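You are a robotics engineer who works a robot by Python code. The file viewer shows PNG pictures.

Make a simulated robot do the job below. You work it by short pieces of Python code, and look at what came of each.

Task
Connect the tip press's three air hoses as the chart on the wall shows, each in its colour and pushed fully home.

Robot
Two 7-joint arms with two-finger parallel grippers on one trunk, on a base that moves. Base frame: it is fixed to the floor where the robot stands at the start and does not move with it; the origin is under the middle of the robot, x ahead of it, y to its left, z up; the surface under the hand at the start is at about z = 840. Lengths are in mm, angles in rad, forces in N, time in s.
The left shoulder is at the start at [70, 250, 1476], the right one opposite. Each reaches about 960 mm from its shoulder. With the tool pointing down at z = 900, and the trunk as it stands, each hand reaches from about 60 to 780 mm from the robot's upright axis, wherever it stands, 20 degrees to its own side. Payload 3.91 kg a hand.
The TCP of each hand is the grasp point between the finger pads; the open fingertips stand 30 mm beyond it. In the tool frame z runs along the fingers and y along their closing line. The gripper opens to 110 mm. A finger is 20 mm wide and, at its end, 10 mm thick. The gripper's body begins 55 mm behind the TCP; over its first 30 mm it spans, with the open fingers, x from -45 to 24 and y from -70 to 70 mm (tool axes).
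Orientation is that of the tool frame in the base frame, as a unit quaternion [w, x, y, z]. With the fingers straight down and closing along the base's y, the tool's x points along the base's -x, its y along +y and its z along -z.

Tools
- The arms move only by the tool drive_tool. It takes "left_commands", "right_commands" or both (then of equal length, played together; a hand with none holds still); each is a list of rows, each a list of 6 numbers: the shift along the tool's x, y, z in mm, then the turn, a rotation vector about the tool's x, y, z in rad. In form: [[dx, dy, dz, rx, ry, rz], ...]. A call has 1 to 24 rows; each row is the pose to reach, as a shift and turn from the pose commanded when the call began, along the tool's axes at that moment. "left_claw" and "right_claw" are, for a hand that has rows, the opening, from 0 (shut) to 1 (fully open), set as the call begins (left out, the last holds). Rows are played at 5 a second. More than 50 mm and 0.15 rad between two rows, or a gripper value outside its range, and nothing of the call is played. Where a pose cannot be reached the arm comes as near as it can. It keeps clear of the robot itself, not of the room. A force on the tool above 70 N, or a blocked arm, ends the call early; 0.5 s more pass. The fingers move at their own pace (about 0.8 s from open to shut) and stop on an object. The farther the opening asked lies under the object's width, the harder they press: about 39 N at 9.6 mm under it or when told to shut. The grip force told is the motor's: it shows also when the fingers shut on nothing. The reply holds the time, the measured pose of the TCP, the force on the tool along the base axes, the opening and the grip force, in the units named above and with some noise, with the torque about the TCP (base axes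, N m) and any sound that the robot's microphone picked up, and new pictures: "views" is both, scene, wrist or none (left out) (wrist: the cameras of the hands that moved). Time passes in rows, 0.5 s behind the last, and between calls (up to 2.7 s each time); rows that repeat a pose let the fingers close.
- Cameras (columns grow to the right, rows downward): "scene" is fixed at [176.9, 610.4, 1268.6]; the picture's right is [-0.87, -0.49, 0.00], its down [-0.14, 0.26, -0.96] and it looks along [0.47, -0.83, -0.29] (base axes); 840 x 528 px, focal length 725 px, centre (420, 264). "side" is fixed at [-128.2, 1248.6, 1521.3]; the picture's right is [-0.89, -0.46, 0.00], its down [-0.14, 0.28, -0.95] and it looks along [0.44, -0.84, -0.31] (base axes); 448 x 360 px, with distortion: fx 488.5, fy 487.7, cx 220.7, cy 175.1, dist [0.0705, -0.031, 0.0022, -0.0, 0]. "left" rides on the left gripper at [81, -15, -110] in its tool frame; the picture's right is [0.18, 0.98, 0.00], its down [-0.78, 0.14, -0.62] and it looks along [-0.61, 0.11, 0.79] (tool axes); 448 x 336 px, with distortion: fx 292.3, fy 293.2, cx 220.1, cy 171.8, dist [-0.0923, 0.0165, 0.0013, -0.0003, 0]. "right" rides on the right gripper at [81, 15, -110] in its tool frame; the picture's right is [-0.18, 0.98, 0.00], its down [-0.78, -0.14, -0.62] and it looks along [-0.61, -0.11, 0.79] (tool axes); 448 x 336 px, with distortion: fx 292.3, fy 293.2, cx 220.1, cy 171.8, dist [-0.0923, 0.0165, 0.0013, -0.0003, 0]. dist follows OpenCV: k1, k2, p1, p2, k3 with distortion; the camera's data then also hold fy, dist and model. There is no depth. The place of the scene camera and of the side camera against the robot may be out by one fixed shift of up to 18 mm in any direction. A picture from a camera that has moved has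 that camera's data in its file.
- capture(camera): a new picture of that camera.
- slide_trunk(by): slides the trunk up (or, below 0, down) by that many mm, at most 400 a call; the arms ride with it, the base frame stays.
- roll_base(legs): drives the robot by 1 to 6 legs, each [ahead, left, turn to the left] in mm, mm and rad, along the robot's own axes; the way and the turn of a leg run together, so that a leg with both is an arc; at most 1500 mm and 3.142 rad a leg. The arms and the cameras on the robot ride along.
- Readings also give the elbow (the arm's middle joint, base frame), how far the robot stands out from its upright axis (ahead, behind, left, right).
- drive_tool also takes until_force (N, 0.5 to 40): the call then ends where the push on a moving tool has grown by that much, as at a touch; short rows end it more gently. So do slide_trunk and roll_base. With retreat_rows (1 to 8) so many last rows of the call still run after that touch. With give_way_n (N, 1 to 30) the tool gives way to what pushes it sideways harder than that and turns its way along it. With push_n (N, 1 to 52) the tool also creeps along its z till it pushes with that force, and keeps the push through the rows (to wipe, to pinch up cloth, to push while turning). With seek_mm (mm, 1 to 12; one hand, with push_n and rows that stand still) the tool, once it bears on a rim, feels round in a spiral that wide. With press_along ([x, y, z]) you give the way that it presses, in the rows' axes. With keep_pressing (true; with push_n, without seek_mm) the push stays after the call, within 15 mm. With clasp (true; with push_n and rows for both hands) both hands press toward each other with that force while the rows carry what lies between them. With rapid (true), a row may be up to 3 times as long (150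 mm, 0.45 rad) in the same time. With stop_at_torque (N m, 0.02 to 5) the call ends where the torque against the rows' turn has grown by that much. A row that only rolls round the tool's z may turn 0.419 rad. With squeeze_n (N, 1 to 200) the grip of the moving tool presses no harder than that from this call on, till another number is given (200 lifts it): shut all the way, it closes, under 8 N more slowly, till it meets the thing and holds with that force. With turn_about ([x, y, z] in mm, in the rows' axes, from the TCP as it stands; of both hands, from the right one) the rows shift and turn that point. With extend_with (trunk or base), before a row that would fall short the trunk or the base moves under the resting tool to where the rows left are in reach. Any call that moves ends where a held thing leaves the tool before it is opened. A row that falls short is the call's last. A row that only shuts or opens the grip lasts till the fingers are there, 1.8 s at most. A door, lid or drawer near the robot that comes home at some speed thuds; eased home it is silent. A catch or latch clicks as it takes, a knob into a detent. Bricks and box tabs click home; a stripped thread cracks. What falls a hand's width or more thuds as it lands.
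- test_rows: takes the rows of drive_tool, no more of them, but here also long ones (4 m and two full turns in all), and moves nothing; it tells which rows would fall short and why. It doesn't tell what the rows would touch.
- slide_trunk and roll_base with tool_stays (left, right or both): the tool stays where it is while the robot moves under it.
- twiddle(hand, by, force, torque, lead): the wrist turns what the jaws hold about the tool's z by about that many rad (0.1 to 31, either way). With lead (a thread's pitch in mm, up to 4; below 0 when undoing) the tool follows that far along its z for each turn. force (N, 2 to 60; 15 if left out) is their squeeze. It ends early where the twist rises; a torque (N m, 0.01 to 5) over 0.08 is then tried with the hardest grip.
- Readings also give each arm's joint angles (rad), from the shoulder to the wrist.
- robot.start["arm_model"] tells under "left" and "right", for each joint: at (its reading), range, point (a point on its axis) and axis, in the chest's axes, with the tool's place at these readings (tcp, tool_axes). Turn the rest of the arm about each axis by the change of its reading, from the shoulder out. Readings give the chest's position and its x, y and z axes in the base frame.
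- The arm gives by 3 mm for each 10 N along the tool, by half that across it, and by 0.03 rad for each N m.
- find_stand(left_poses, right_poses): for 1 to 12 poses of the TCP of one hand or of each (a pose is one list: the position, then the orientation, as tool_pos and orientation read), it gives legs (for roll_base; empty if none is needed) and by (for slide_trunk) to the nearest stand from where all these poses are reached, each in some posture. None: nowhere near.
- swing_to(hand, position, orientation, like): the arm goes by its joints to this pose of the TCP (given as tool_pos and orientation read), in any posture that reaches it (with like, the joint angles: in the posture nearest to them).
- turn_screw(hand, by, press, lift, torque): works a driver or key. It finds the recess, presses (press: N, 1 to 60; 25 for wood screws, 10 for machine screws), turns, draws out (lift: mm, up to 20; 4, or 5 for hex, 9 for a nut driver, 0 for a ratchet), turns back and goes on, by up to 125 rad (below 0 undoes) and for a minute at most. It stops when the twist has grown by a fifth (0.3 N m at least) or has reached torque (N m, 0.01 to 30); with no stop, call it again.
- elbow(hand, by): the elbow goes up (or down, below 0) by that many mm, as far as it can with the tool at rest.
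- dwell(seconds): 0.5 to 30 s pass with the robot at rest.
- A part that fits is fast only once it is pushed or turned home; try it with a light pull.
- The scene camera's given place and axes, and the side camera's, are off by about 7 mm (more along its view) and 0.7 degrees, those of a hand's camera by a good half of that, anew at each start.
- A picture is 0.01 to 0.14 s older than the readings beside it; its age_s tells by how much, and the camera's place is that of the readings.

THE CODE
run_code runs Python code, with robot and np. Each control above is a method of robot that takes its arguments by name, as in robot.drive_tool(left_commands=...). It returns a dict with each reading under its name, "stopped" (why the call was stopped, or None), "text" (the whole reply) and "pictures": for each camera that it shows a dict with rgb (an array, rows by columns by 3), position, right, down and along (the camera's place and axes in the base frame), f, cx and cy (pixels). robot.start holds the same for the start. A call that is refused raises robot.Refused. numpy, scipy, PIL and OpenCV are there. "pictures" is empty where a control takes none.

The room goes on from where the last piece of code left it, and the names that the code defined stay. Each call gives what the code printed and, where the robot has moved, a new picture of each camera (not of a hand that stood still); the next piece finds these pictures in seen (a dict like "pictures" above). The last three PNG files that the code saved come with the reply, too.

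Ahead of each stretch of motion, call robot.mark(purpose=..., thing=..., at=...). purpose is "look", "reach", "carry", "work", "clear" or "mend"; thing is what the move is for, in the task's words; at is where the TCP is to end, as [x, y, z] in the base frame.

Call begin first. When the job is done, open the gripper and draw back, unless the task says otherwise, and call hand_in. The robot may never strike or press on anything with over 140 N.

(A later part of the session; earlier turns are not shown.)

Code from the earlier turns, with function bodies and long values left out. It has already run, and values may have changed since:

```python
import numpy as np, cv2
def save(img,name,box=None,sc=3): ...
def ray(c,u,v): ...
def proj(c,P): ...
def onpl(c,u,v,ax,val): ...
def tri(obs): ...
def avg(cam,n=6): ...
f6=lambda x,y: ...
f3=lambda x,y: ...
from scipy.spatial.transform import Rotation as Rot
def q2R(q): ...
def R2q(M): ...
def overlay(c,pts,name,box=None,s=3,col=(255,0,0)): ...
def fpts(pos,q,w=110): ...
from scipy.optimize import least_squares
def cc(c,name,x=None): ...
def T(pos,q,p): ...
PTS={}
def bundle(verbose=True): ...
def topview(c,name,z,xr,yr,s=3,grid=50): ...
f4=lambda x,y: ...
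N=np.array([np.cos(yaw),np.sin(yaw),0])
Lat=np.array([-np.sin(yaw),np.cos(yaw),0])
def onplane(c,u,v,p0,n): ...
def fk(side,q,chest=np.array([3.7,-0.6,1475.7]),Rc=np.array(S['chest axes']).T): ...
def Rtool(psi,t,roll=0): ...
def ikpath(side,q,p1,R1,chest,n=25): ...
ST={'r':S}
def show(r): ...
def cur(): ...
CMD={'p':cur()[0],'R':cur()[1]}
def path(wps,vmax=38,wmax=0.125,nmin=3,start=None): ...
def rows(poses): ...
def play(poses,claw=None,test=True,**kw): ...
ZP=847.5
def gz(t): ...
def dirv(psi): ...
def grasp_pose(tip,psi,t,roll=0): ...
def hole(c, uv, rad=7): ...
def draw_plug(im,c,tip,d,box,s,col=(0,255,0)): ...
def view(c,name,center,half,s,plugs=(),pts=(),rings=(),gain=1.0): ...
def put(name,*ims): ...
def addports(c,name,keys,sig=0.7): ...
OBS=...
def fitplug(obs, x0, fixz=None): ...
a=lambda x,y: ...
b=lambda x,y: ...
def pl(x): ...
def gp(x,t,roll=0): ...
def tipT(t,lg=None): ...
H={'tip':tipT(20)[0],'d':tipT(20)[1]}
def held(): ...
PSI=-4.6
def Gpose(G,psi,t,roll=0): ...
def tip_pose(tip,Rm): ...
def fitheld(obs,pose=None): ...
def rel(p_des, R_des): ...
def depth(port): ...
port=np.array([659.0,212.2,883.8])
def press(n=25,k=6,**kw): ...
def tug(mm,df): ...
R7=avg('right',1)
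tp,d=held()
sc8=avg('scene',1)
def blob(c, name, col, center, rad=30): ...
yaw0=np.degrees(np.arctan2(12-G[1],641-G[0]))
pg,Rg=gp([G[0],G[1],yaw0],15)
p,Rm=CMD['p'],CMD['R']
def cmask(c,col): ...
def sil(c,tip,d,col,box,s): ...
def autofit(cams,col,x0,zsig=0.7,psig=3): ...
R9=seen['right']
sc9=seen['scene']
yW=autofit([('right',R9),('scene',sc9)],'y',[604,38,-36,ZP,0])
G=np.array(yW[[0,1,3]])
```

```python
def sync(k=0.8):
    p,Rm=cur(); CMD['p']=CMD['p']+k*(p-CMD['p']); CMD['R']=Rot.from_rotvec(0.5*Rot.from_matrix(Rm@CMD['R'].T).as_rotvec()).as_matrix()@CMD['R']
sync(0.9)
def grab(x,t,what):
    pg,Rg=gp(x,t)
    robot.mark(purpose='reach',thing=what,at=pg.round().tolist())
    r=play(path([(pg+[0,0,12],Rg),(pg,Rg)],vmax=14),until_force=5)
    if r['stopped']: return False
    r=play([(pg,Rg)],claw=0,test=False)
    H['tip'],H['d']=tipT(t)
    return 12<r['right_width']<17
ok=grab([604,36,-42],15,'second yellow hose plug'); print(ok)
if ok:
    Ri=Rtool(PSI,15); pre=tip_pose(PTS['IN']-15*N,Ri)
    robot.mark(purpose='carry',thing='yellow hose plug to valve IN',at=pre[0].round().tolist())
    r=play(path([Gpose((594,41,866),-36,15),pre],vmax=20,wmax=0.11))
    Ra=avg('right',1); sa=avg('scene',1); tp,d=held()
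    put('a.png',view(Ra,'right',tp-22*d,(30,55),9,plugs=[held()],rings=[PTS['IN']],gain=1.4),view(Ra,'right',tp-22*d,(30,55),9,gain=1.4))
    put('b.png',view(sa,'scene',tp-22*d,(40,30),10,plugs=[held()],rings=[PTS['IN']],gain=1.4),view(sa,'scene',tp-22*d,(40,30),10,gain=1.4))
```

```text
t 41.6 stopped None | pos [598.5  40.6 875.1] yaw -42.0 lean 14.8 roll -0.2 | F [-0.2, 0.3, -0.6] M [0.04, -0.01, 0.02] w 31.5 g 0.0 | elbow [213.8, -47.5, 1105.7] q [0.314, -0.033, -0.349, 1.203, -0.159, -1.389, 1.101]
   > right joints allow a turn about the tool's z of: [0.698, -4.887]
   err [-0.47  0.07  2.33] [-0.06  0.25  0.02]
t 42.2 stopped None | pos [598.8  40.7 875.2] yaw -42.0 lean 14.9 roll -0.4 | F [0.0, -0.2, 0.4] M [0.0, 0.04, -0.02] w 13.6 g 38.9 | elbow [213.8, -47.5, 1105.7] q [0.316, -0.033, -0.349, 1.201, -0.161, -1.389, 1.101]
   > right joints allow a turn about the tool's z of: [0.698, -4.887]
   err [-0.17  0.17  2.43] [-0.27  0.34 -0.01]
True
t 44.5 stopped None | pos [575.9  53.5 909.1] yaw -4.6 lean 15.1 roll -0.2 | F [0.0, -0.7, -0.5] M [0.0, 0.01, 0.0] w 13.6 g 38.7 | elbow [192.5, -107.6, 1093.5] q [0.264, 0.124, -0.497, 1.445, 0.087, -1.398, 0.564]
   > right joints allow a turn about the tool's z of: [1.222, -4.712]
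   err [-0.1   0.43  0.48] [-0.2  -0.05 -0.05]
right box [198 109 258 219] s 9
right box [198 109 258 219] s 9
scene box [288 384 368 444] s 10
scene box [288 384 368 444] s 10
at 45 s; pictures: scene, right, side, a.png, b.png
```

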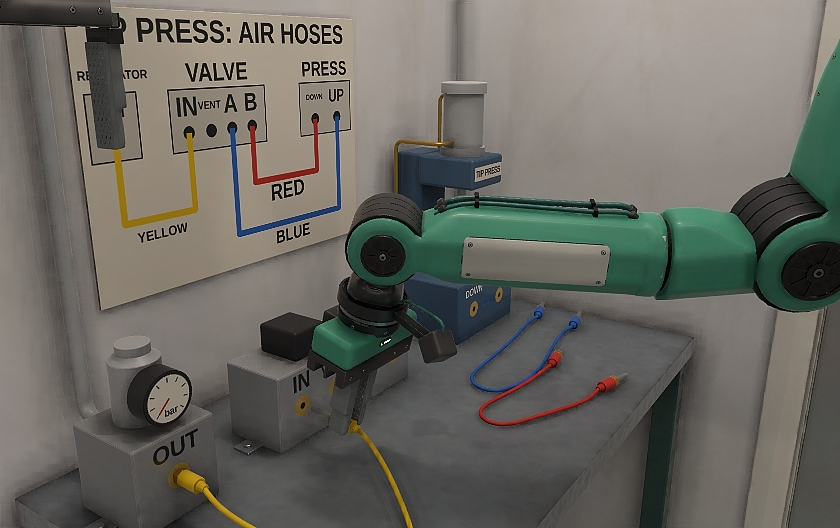

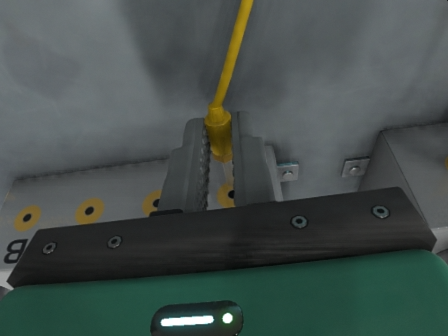

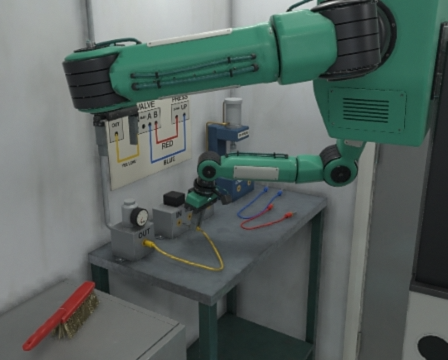

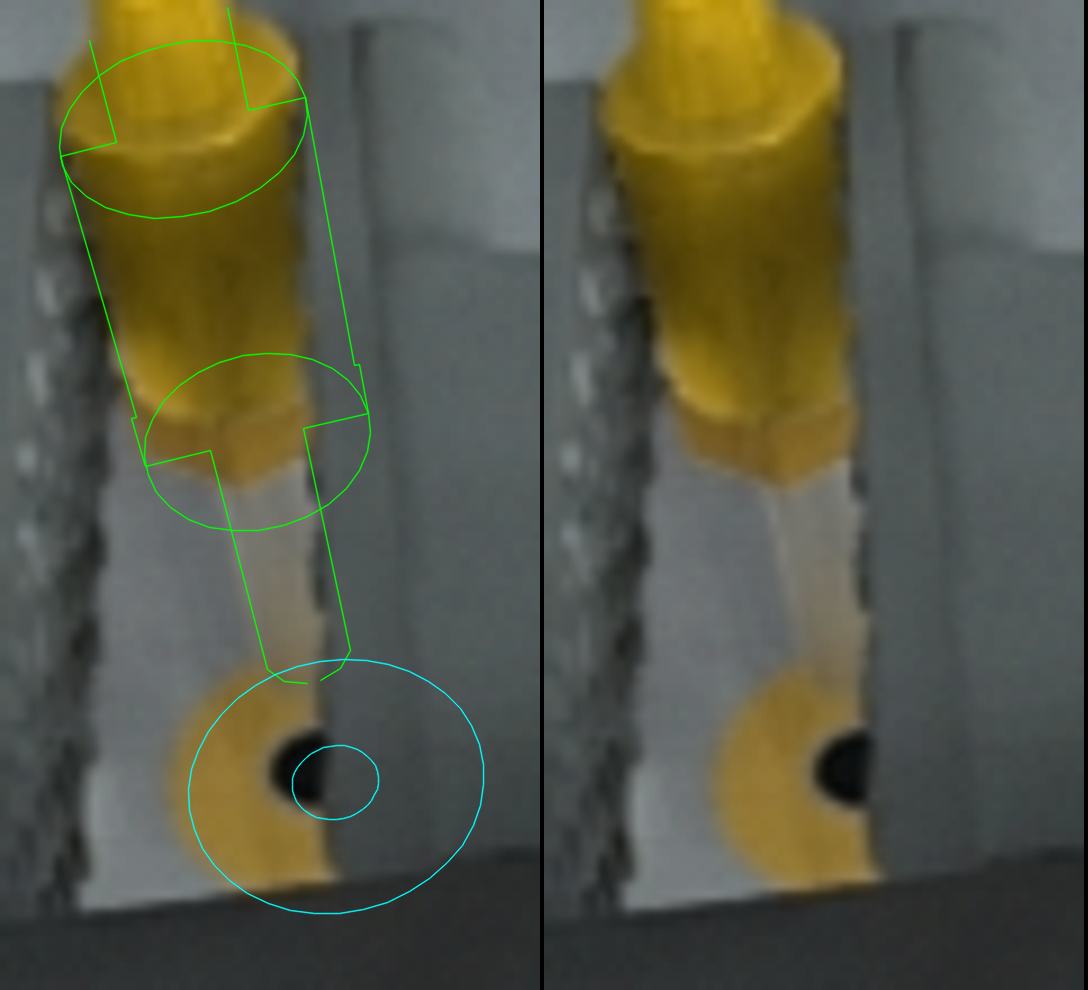

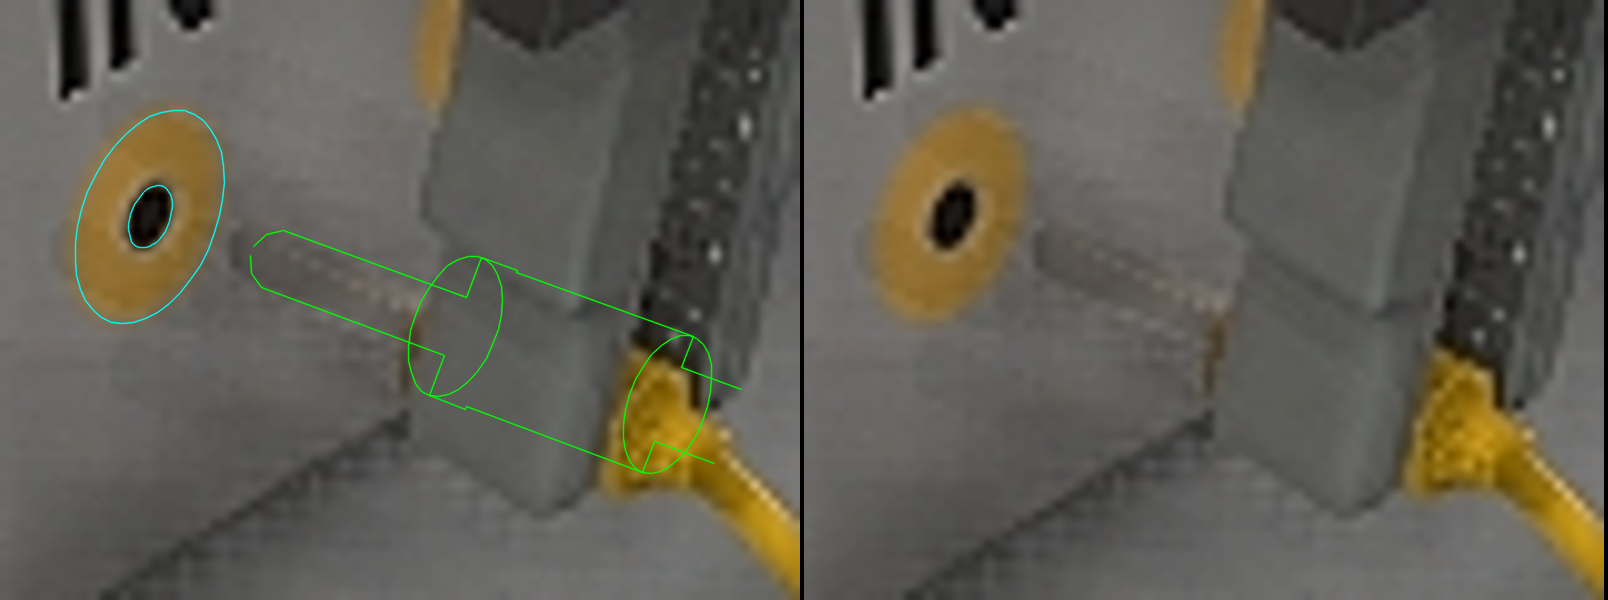

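```python
def relfit(Rc,Sc,hR,key,obs):
    c1,c2=cc(Rc,'right'),cc(Sc,'scene')
    hs=[o[3:5] for o in OBS if o[0]=='scene' and isinstance(o[2],str) and o[2]==key][0]
    ho=tri([(c1,*hR),(c2,*hs)]); print('hole',ho,'map',PTS[key])
    H['tip'],H['d']=fitheld(obs); depth(ho[0]); return ho[0]
port=relfit(Ra,sa,(198+313/9,109+769/9),'IN',[('right',Ra,58,198+180/9,109+82/9),('right',Ra,3,198+300/9,109+660/9),('scene',sa,3,288+25.5,384+25.6),('scene',sa,58,288+65.0,384+42.2)])
tp,d=held()
put('a.png',view(Ra,'right',tp-22*d,(30,55),8,plugs=[held()],rings=[port],gain=1.4),view(sa,'scene',tp-22*d,(40,30),11,plugs=[held()],rings=[port],gain=1.4))
addports(Ra,'right',['A','B'],0.9)
```

```text
hole (array([646.08,  45.56, 881.46]), [0.6, 0.6]) map [644.55  47.56 883.35]
tip [-46.59  -0.28  39.22] lean in hand 10.9 z at x=0: 30.2 res [-0.08  1.12  0.73  0.22  0.93  0.41  0.85  1.61 -0.28]
   tip vs port: depth -15.4 lat 1.9 up 1.9 pitch 4.1
right box [197 108 257 218] s 8
scene box [287 386 367 446] s 11
A [ 91.23 212.22] [ 89.33 210.9   53.05]
B [ 29.31 218.97] [ 27.35 217.72  41.38]
at 45 s; pictures: a.png
```

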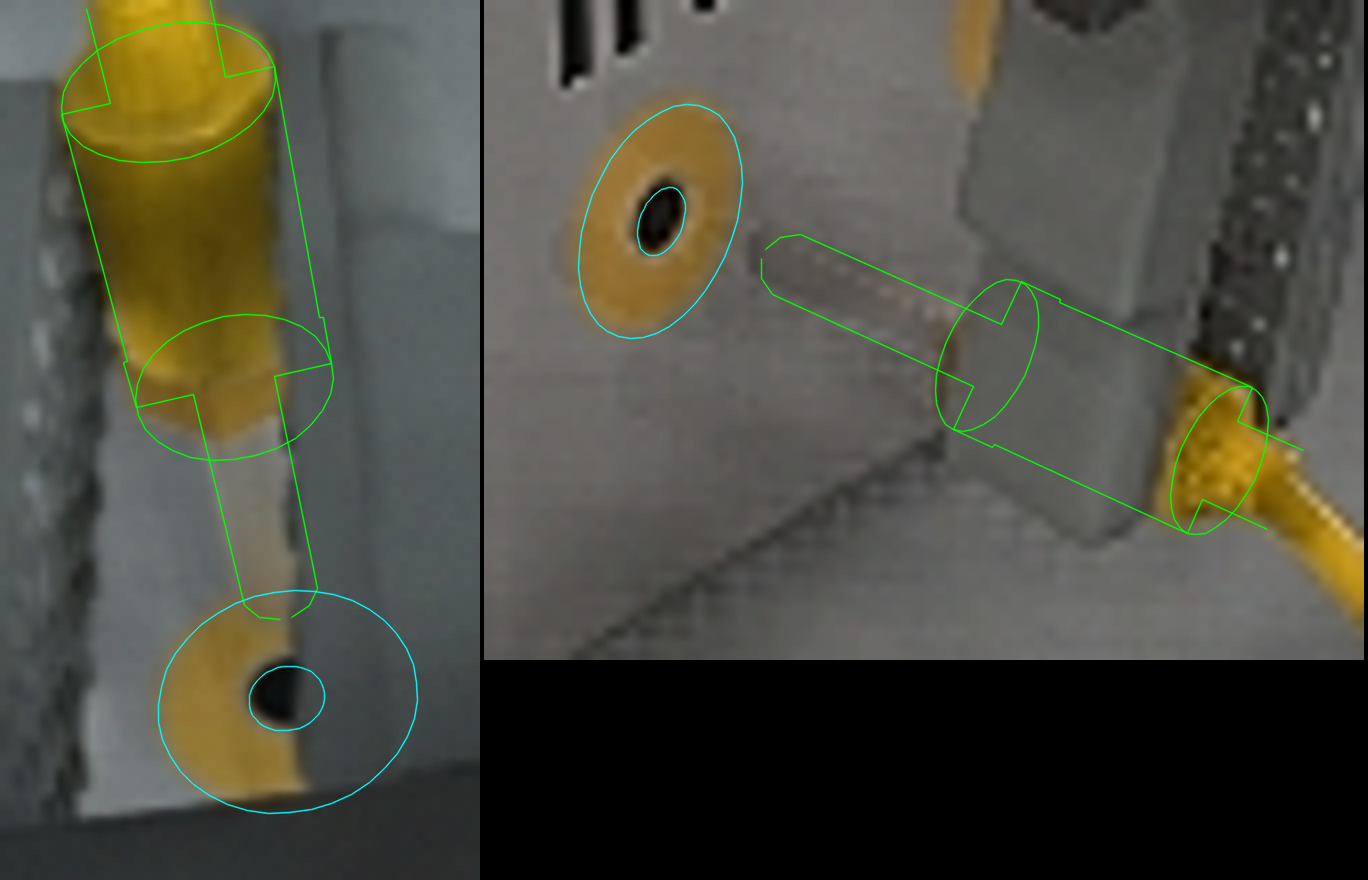

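```python
def enter(port,lean,what,end=27):
    Ri=Rtool(PSI,lean); d0=(held()[0]-port)@N
    ss=[min(-9,d0+4),-5]+list(np.arange(-1,end+.1,4))
    ps=[rel(*tip_pose(port+s*N,Ri)) for s in ss]
    robot.mark(purpose='work',thing=what,at=ps[-1][0].round().tolist())
    r=play(ps,until_force=8); return depth(port)
port=port+0.3*Lat+[0,0,0.3]
dp=enter(port,12.3,'push yellow plug into valve IN')
Rb=avg('right',1); sb=avg('scene',1); tp,d=held()
put('a.png',view(Rb,'right',tp-30*d,(30,55),8,plugs=[held()],rings=[port],gain=1.4),view(sb,'scene',tp-22*d,(40,30),11,plugs=[held()],rings=[port],gain=1.4))
```

```text
t 47.3 stopped stopped in row 8 (right hand): the force on the tool changed by as much as was asked; the commanded pose now lies on the row's line, as far along as the tool got | pos [604.5  50.2 910.6] yaw -4.6 lean 12.1 roll 0.0 | F [6.4, 0.3, -3.1] M [0.03, -0.01, 0.03] w 13.6 g 38.9 | elbow [222.1, -98.2, 1106.1] q [0.346, 0.103, -0.475, 1.337, 0.14, -1.415, 0.522]
   > right joints allow a turn about the tool's z of: [1.396, -4.189]
   > stopped in row 8 (right hand): the force on the tool changed by as much as was asked; the commanded pose now lies on the row's line, as far along as the tool got
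   tip vs port: depth 11.9 lat 0.7 up 0.2 pitch 1.1
right box [193  94 253 204] s 8
scene box [269 378 349 438] s 11
at 48 s; pictures: scene, right, side, a.png
```

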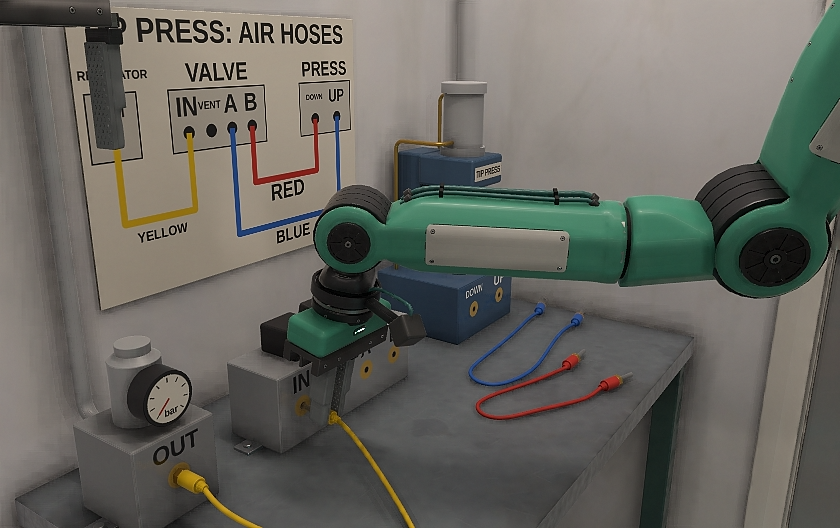

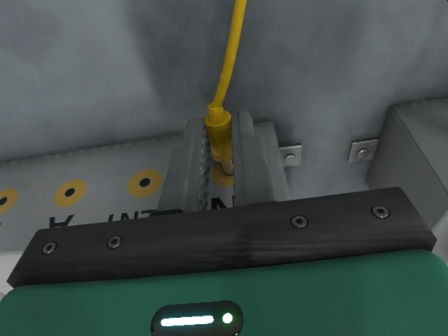

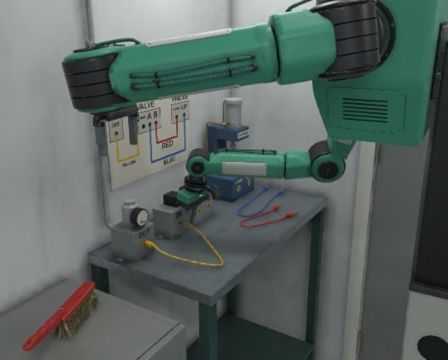

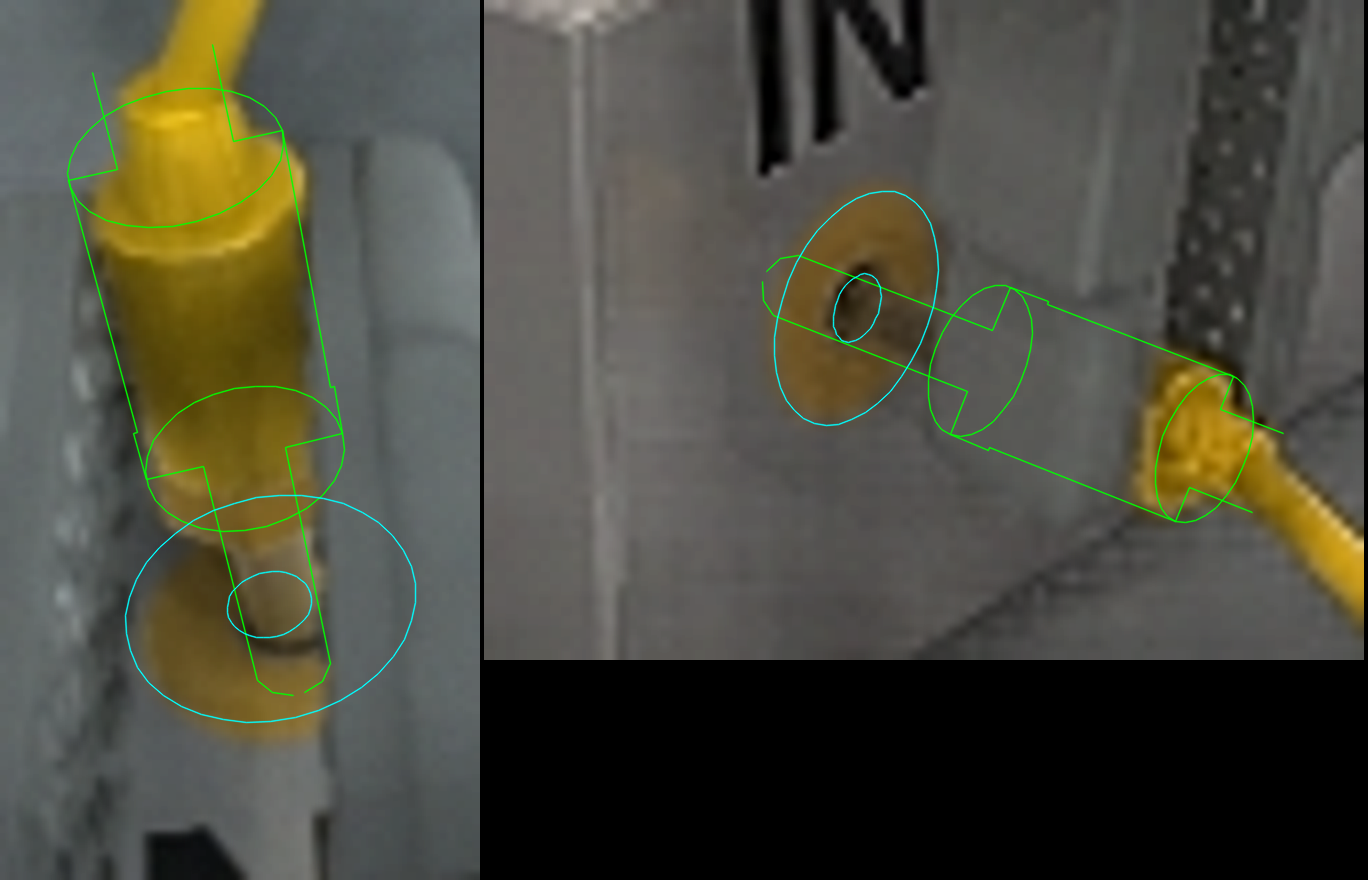

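```python
def look_in(port,name='a.png'):
    Rb=avg('right',1); sb=avg('scene',1); tp,d=held()
    put(name,view(Rb,'right',tp-35*d,(30,50),8,gain=1.4),view(sb,'scene',tp-35*d,(40,30),11,rings=[port],gain=1.4))
robot.mark(purpose='work',thing='push yellow plug home in valve IN',at=(cur()[0]+15*N).round().tolist())
r=press(25,7); depth(port); look_in(PTS['IN'])
```

```text
t 49.5 stopped None | pos [616.4  49.8 912.1] yaw -4.7 lean 11.1 roll 0.0 | F [-16.0, 0.6, 5.3] M [-0.01, 0.36, -0.01] w 13.6 g 38.9 | elbow [235.9, -91.3, 1112.6] q [0.386, 0.091, -0.468, 1.276, 0.152, -1.417, 0.506]
   > right joints allow a turn about the tool's z of: [1.396, -4.189]
   tip vs port: depth 23.4 lat 1.2 up 0.9 pitch 0.2
right box [195  98 255 198] s 8
scene box [270 378 350 438] s 11
at 50 s; pictures: scene, right, side, a.png
```

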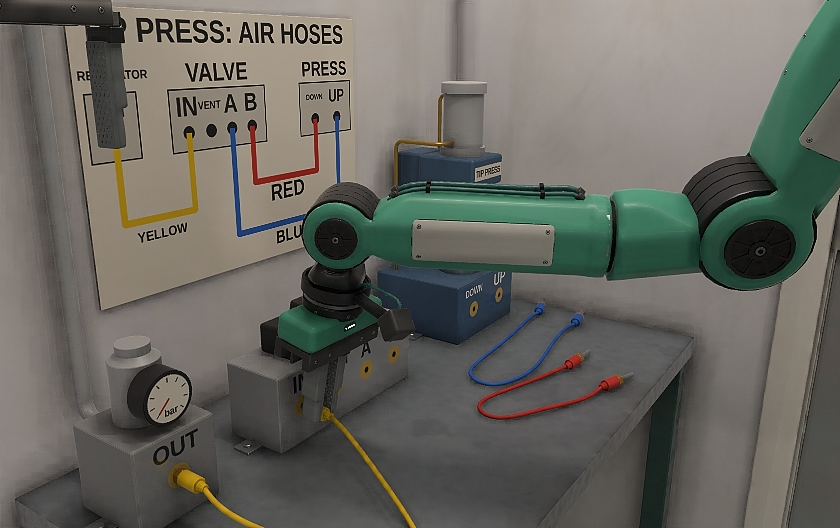

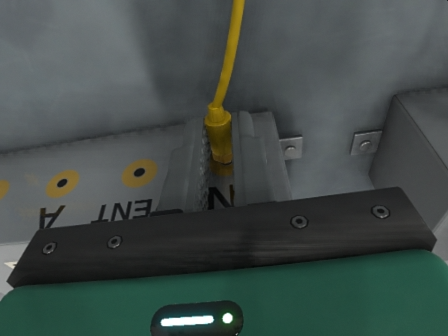

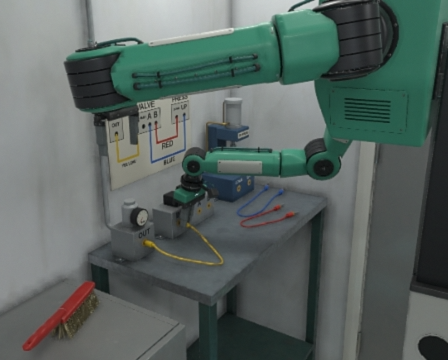

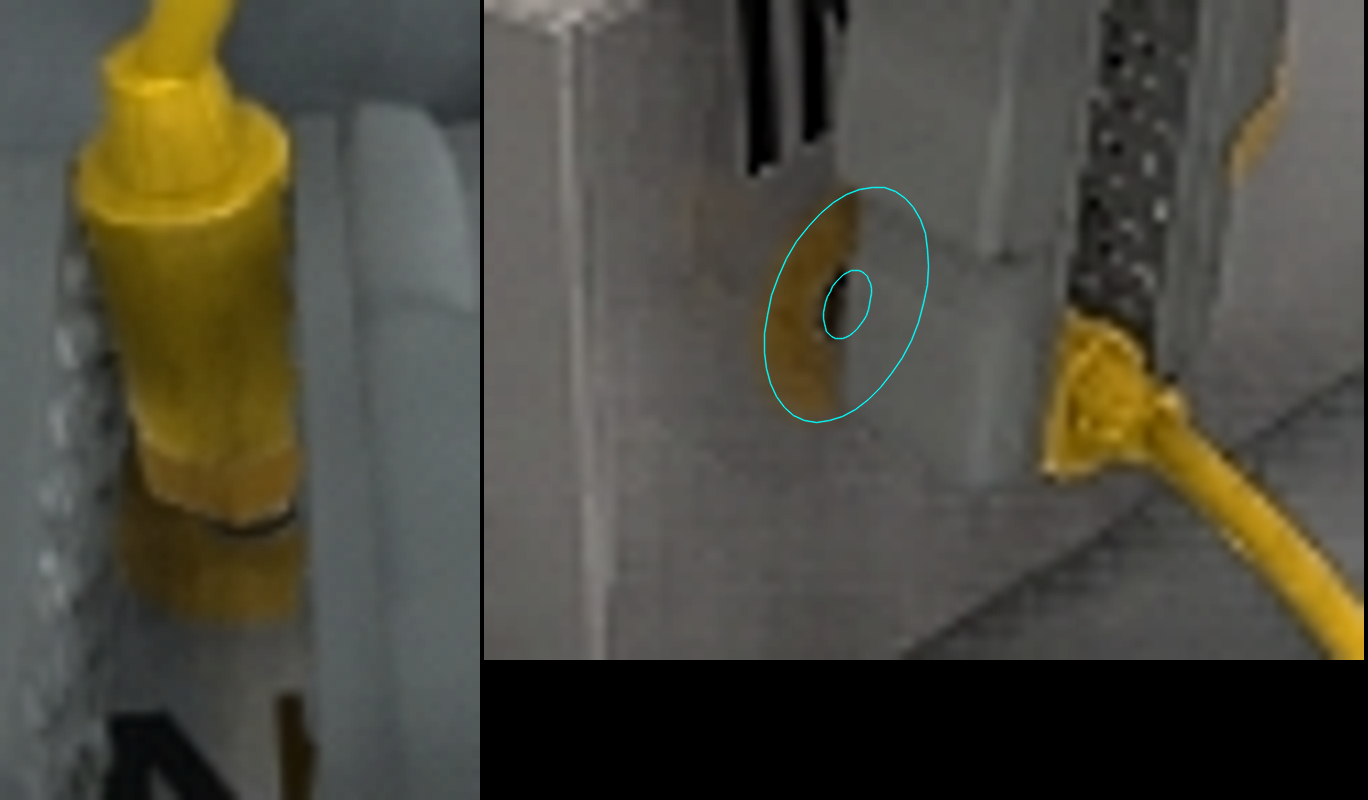

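```python
r=press(35,6); depth(port); look_in(PTS['IN'])
```

```text
t 54.2 stopped None | pos [622.   47.6 911.9] yaw -4.7 lean 10.0 roll -0.3 | F [-33.0, 0.0, 8.3] M [0.02, 0.81, -0.12] w 13.6 g 39.2 | elbow [249.5, -89.0, 1115.4] q [0.417, 0.079, -0.464, 1.223, 0.166, -1.421, 0.492]
   > right joints allow a turn about the tool's z of: [1.396, -4.189]
   > heard: snap
   tip vs port: depth 28.5 lat -0.8 up -0.4 pitch -0.9
right box [191  96 251 196] s 8
scene box [267 377 347 437] s 11
at 55 s; pictures: scene, right, side, a.png
```

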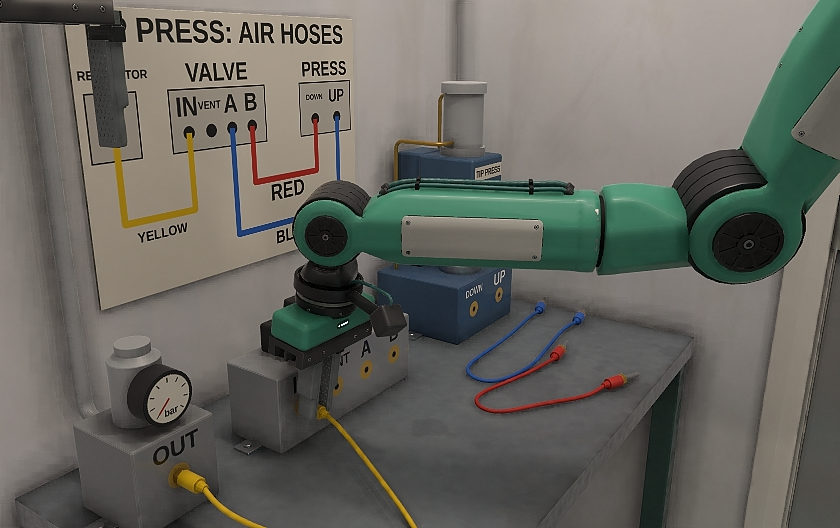

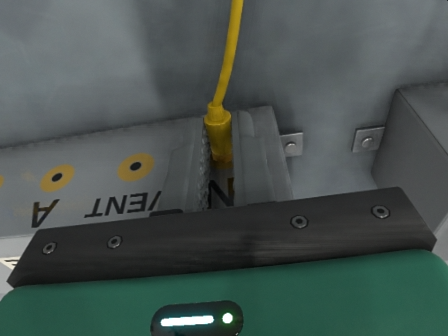

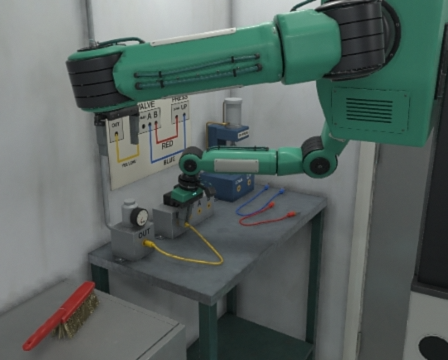

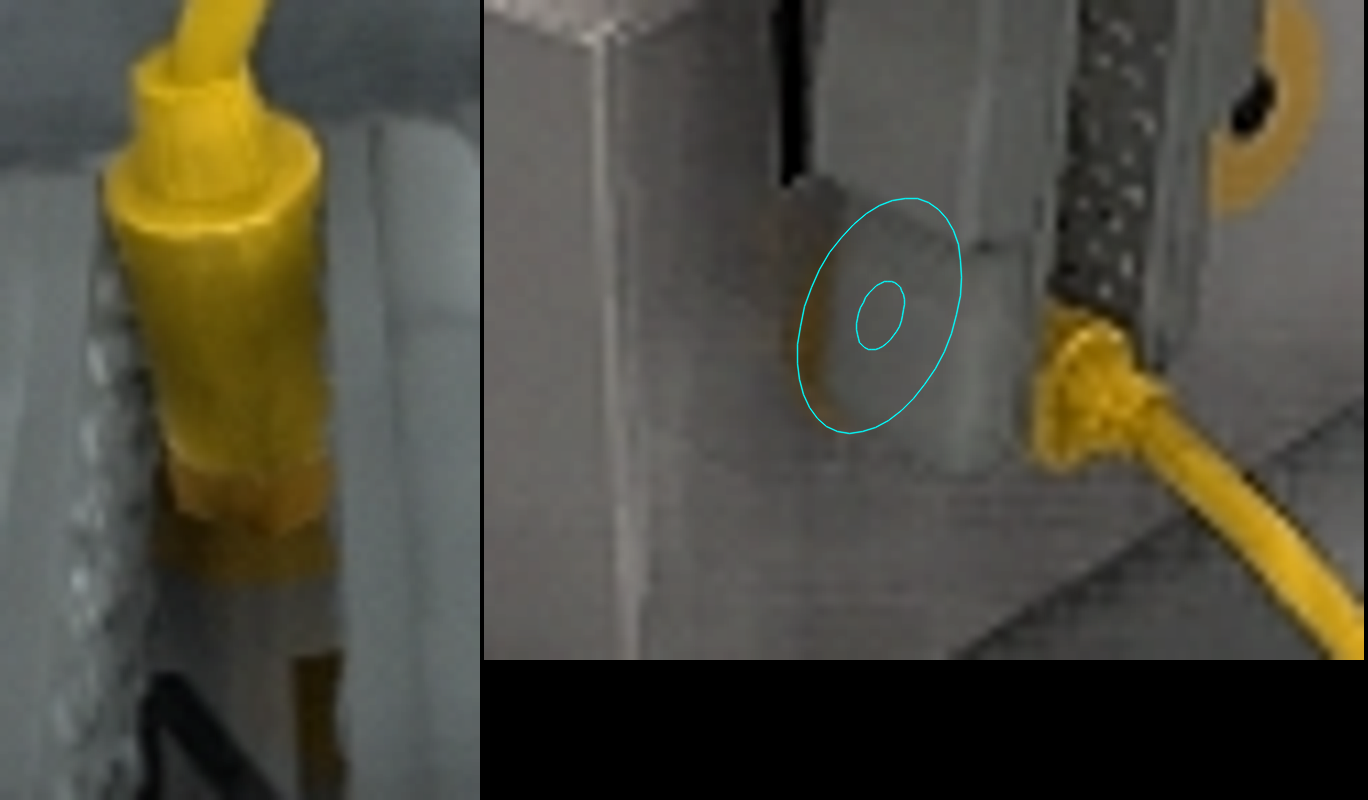

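```python
def check(what):
    robot.mark(purpose='work',thing='light pull on '+what,at=(cur()[0]-1*N).round().tolist())
    p0=cur()[0]; f=np.array(ST['r']['right_ft_force'])@N
    if f<-18:
        tug((-f-10)/1.9,min(40,-f+2)); f=np.array(ST['r']['right_ft_force'])@N
    if f<4: tug((9-f)/1.7,min(40,10-f))
    print('   total hand move %.1f'%((cur()[0]-p0)@N))
check('yellow plug in IN'); look_in(PTS['IN'])
sb=avg('scene',1)
put('b.png',topview(sb,'scene',847,(300,660),(-560,20),2.5))
save(sb['rgb'],'c.png',(450,280,670,430),6)
```

```text
t 56.1 stopped None | pos [621.5  47.6 911.4] yaw -4.7 lean 11.0 roll -0.1 | F [-6.2, -0.5, 4.3] M [-0.01, 0.41, -0.08] w 13.6 g 39.1 | elbow [239.3, -93.2, 1116.0] q [0.396, 0.086, -0.466, 1.26, 0.152, -1.412, 0.503]
   > right joints allow a turn about the tool's z of: [1.396, -4.189]
   err [11.51 -0.97 -0.5 ] [ 0.07 -1.04  0.01]
   pull -6.1 N, hand moved -0.5
t 57.6 stopped stopped in row 3 (right hand): the force on the tool changed by as much as was asked; the commanded pose now lies on the row's line, as far along as the tool got | pos [621.3  49.8 910.8] yaw -4.7 lean 12.3 roll 0.2 | F [2.8, 0.6, 0.0] M [0.0, 0.01, 0.02] w 13.6 g 38.6 | elbow [237.3, -95.2, 1112.5] q [0.38, 0.093, -0.466, 1.285, 0.141, -1.395, 0.51]
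   > right joints allow a turn about the tool's z of: [1.396, -4.189]
   > stopped in row 3 (right hand): the force on the tool changed by as much as was asked; the commanded pose now lies on the row's line, as far along as the tool got
   pull 2.7 N, hand moved -0.4
   total hand move -0.9
right box [196  95 256 195] s 8
scene box [266 378 346 438] s 11
at 58 s; pictures: scene, side, a.png, b.png, c.png
```

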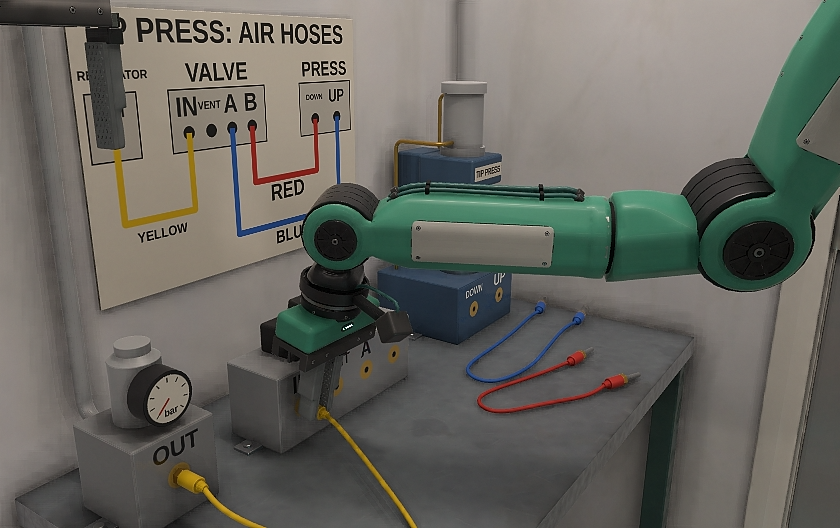

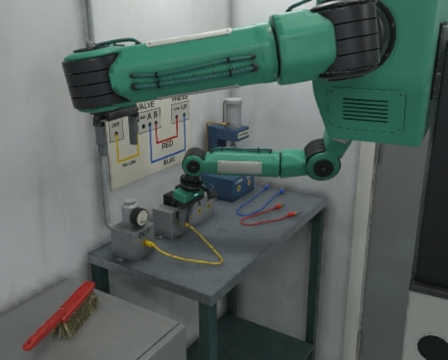

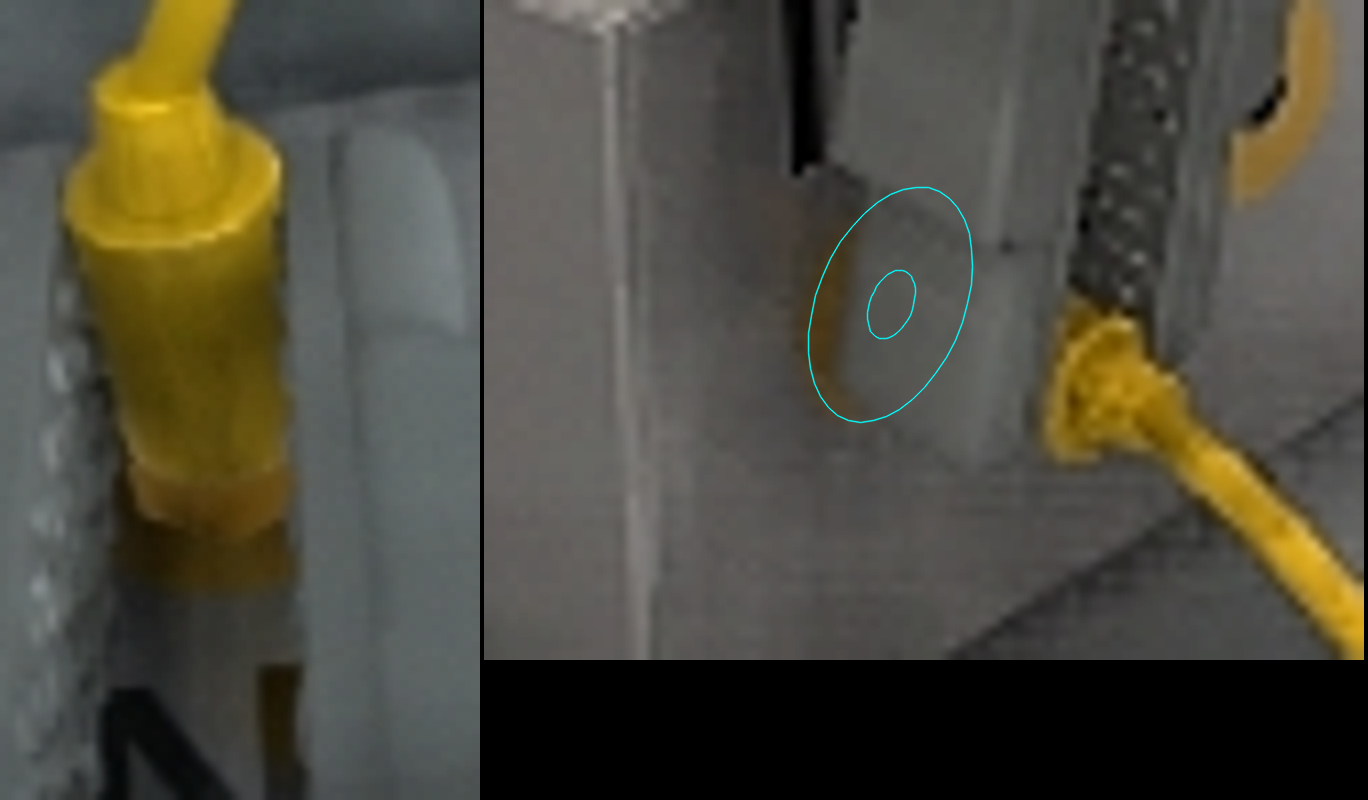

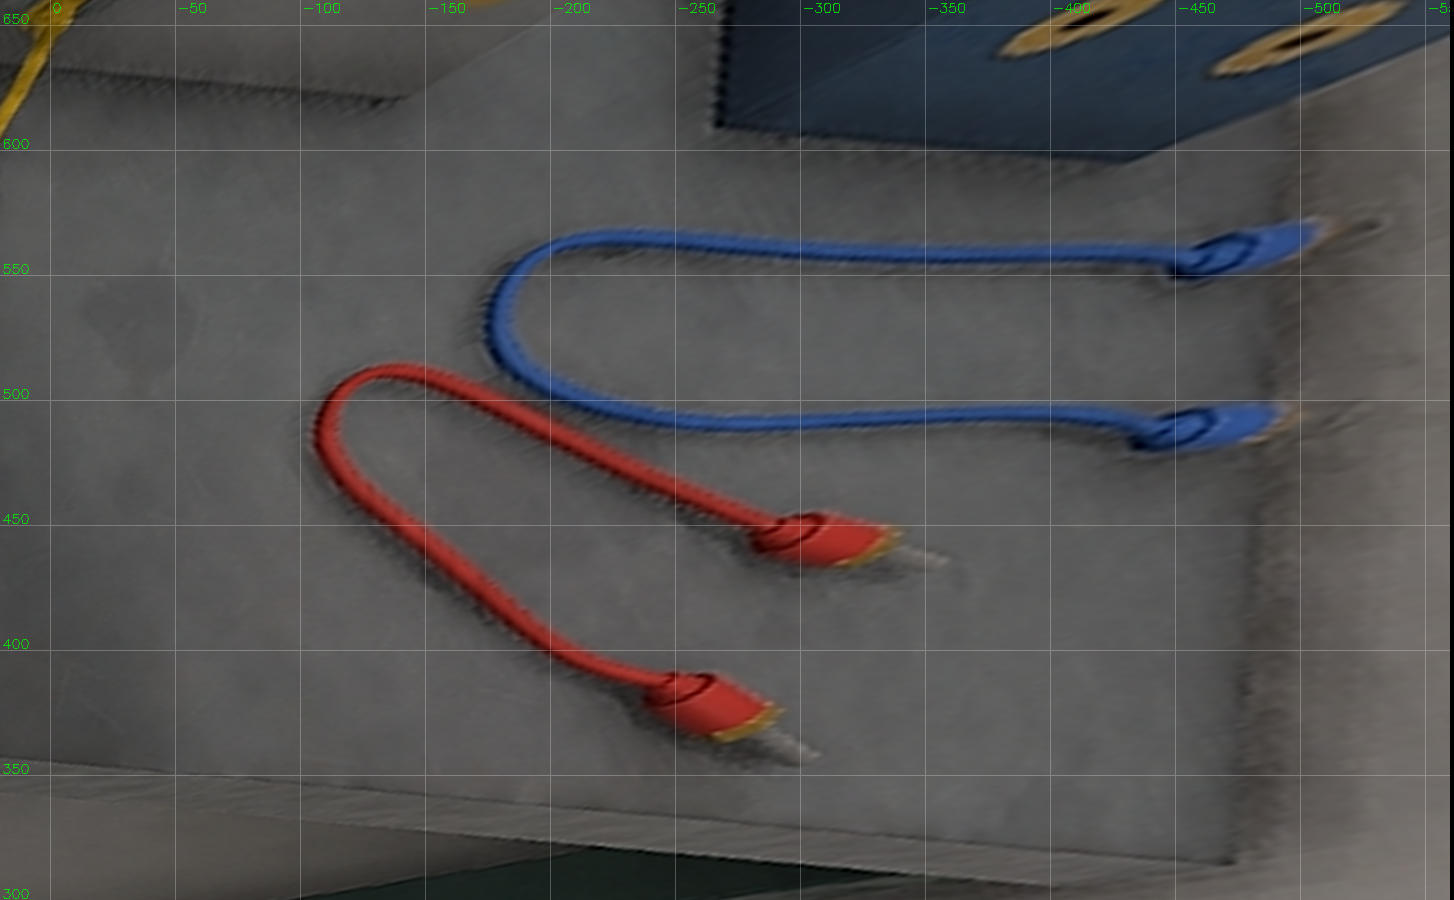

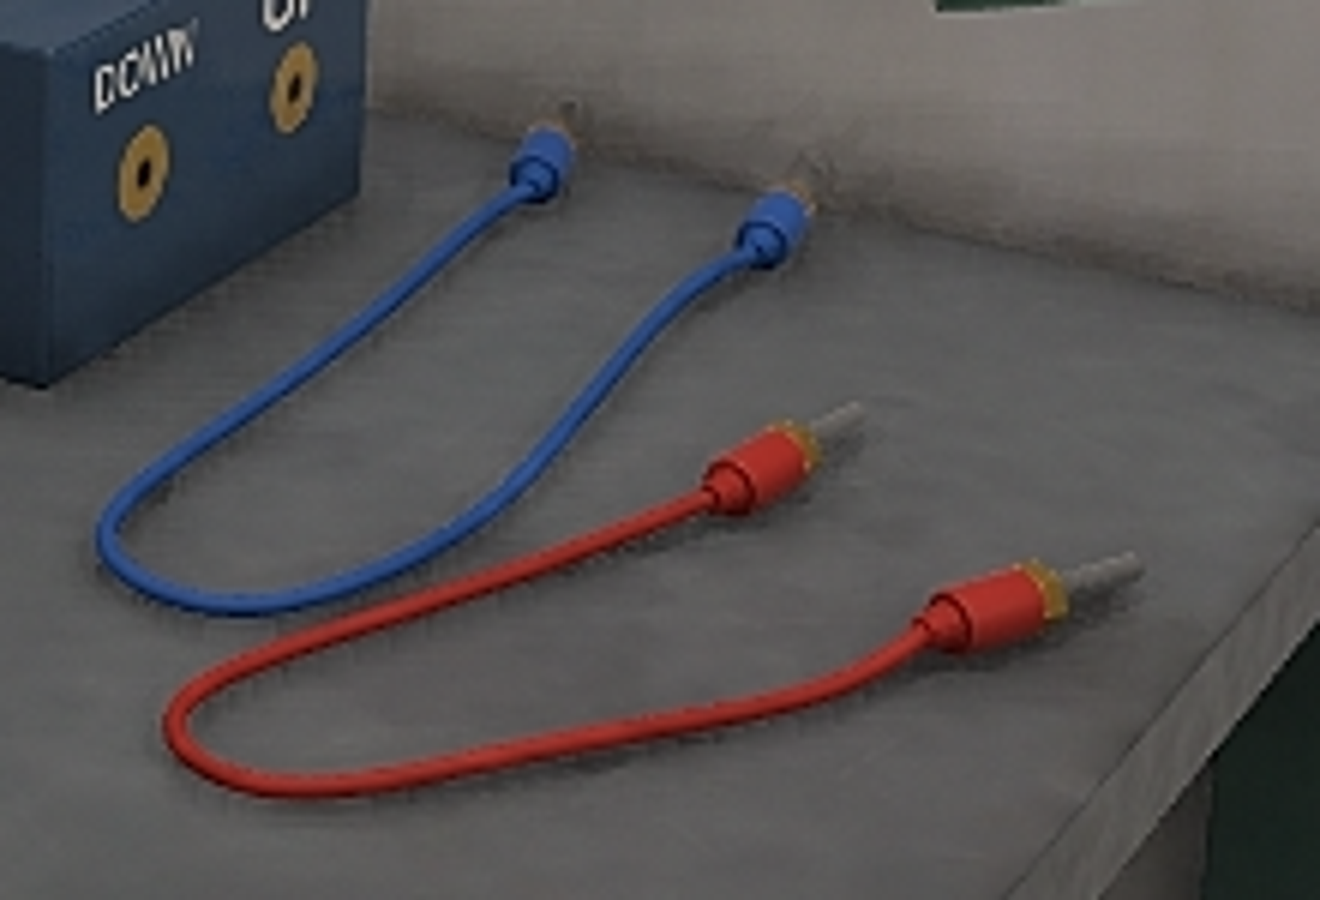

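```python
def letgo(what,claw=32,up=35):
    p,Rm=CMD['p'],CMD['R']
    robot.mark(purpose='clear',thing=what,at=(p-Rm[:,2]*up).round().tolist())
    r=play([(p,Rm),(p-Rm[:,2]*4,Rm),(p-Rm[:,2]*18,Rm),(p-Rm[:,2]*up,Rm)],claw=claw/110); sync(0.8); return r
letgo('yellow plug in IN',claw=50)
pg,Rg=gp([452,-322,-100],15)
robot.mark(purpose='reach',thing='red hose plug',at=pg.round().tolist())
r=play(path([(np.array([560,-60,950]),Rtool(-30,14)),(np.array([470,-270,930]),Rtool(-88,15)),(pg+[0,0,28],Rg)],vmax=42,wmax=0.135))
tr=[]
for i in range(6):
    q=robot.capture(camera='right'); c=q['pictures']['right']
    G=blob(c,'right','r',(452,-322,ZP),45); print(i,q.get('time_s'),G); tr.append(c)
put('a.png',*[c['rgb'][:230,130:330] for c in tr])
```

```text
t 60.4 stopped None | pos [612.   48.7 946. ] yaw -4.4 lean 12.2 roll -0.1 | F [0.4, -0.3, -0.2] M [-0.01, -0.02, 0.0] w 50.2 g 0.1 | elbow [230.5, -99.1, 1112.2] q [0.368, 0.106, -0.461, 1.4, 0.148, -1.497, 0.51]
   > right joints allow a turn about the tool's z of: [1.222, -4.189]
   err [-1.87 -1.62  1.  ] [-0.26  0.14  0.32]
t 64.5 stopped None | pos [ 454.7 -315.8  900.6] yaw -99.7 lean 14.7 roll -0.2 | F [-0.1, 0.2, 0.0] M [0.01, -0.01, 0.03] w 50.2 g 0.0 | elbow [108.4, -157.3, 1089.0] q [0.045, 0.209, 0.293, 1.515, -0.068, -1.587, 1.436]
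   > right joints allow a turn about the tool's z of: [1.92, -5.411]
   err [ 1.52 -0.47 -0.17] [0.34 0.17 0.32]
code24:10: RuntimeWarning: Mean of empty slice.
  return onpl(cq,X[k].mean()+.5,Y[k].mean()+.5,2,ZP)
numpy/_core/_methods.py:144: RuntimeWarning: invalid value encountered in scalar divide
  ret = ret.dtype.type(ret / rcount)
0 None [nan nan nan]
1 None [nan nan nan]
2 None [ 425.89 -313.24  847.5 ]
3 None [ 427.08 -311.84  847.5 ]
4 None [ 426.87 -312.68  847.5 ]
5 None [ 427.8  -311.25  847.5 ]
at 65 s; pictures: scene, right, side, a.png
```

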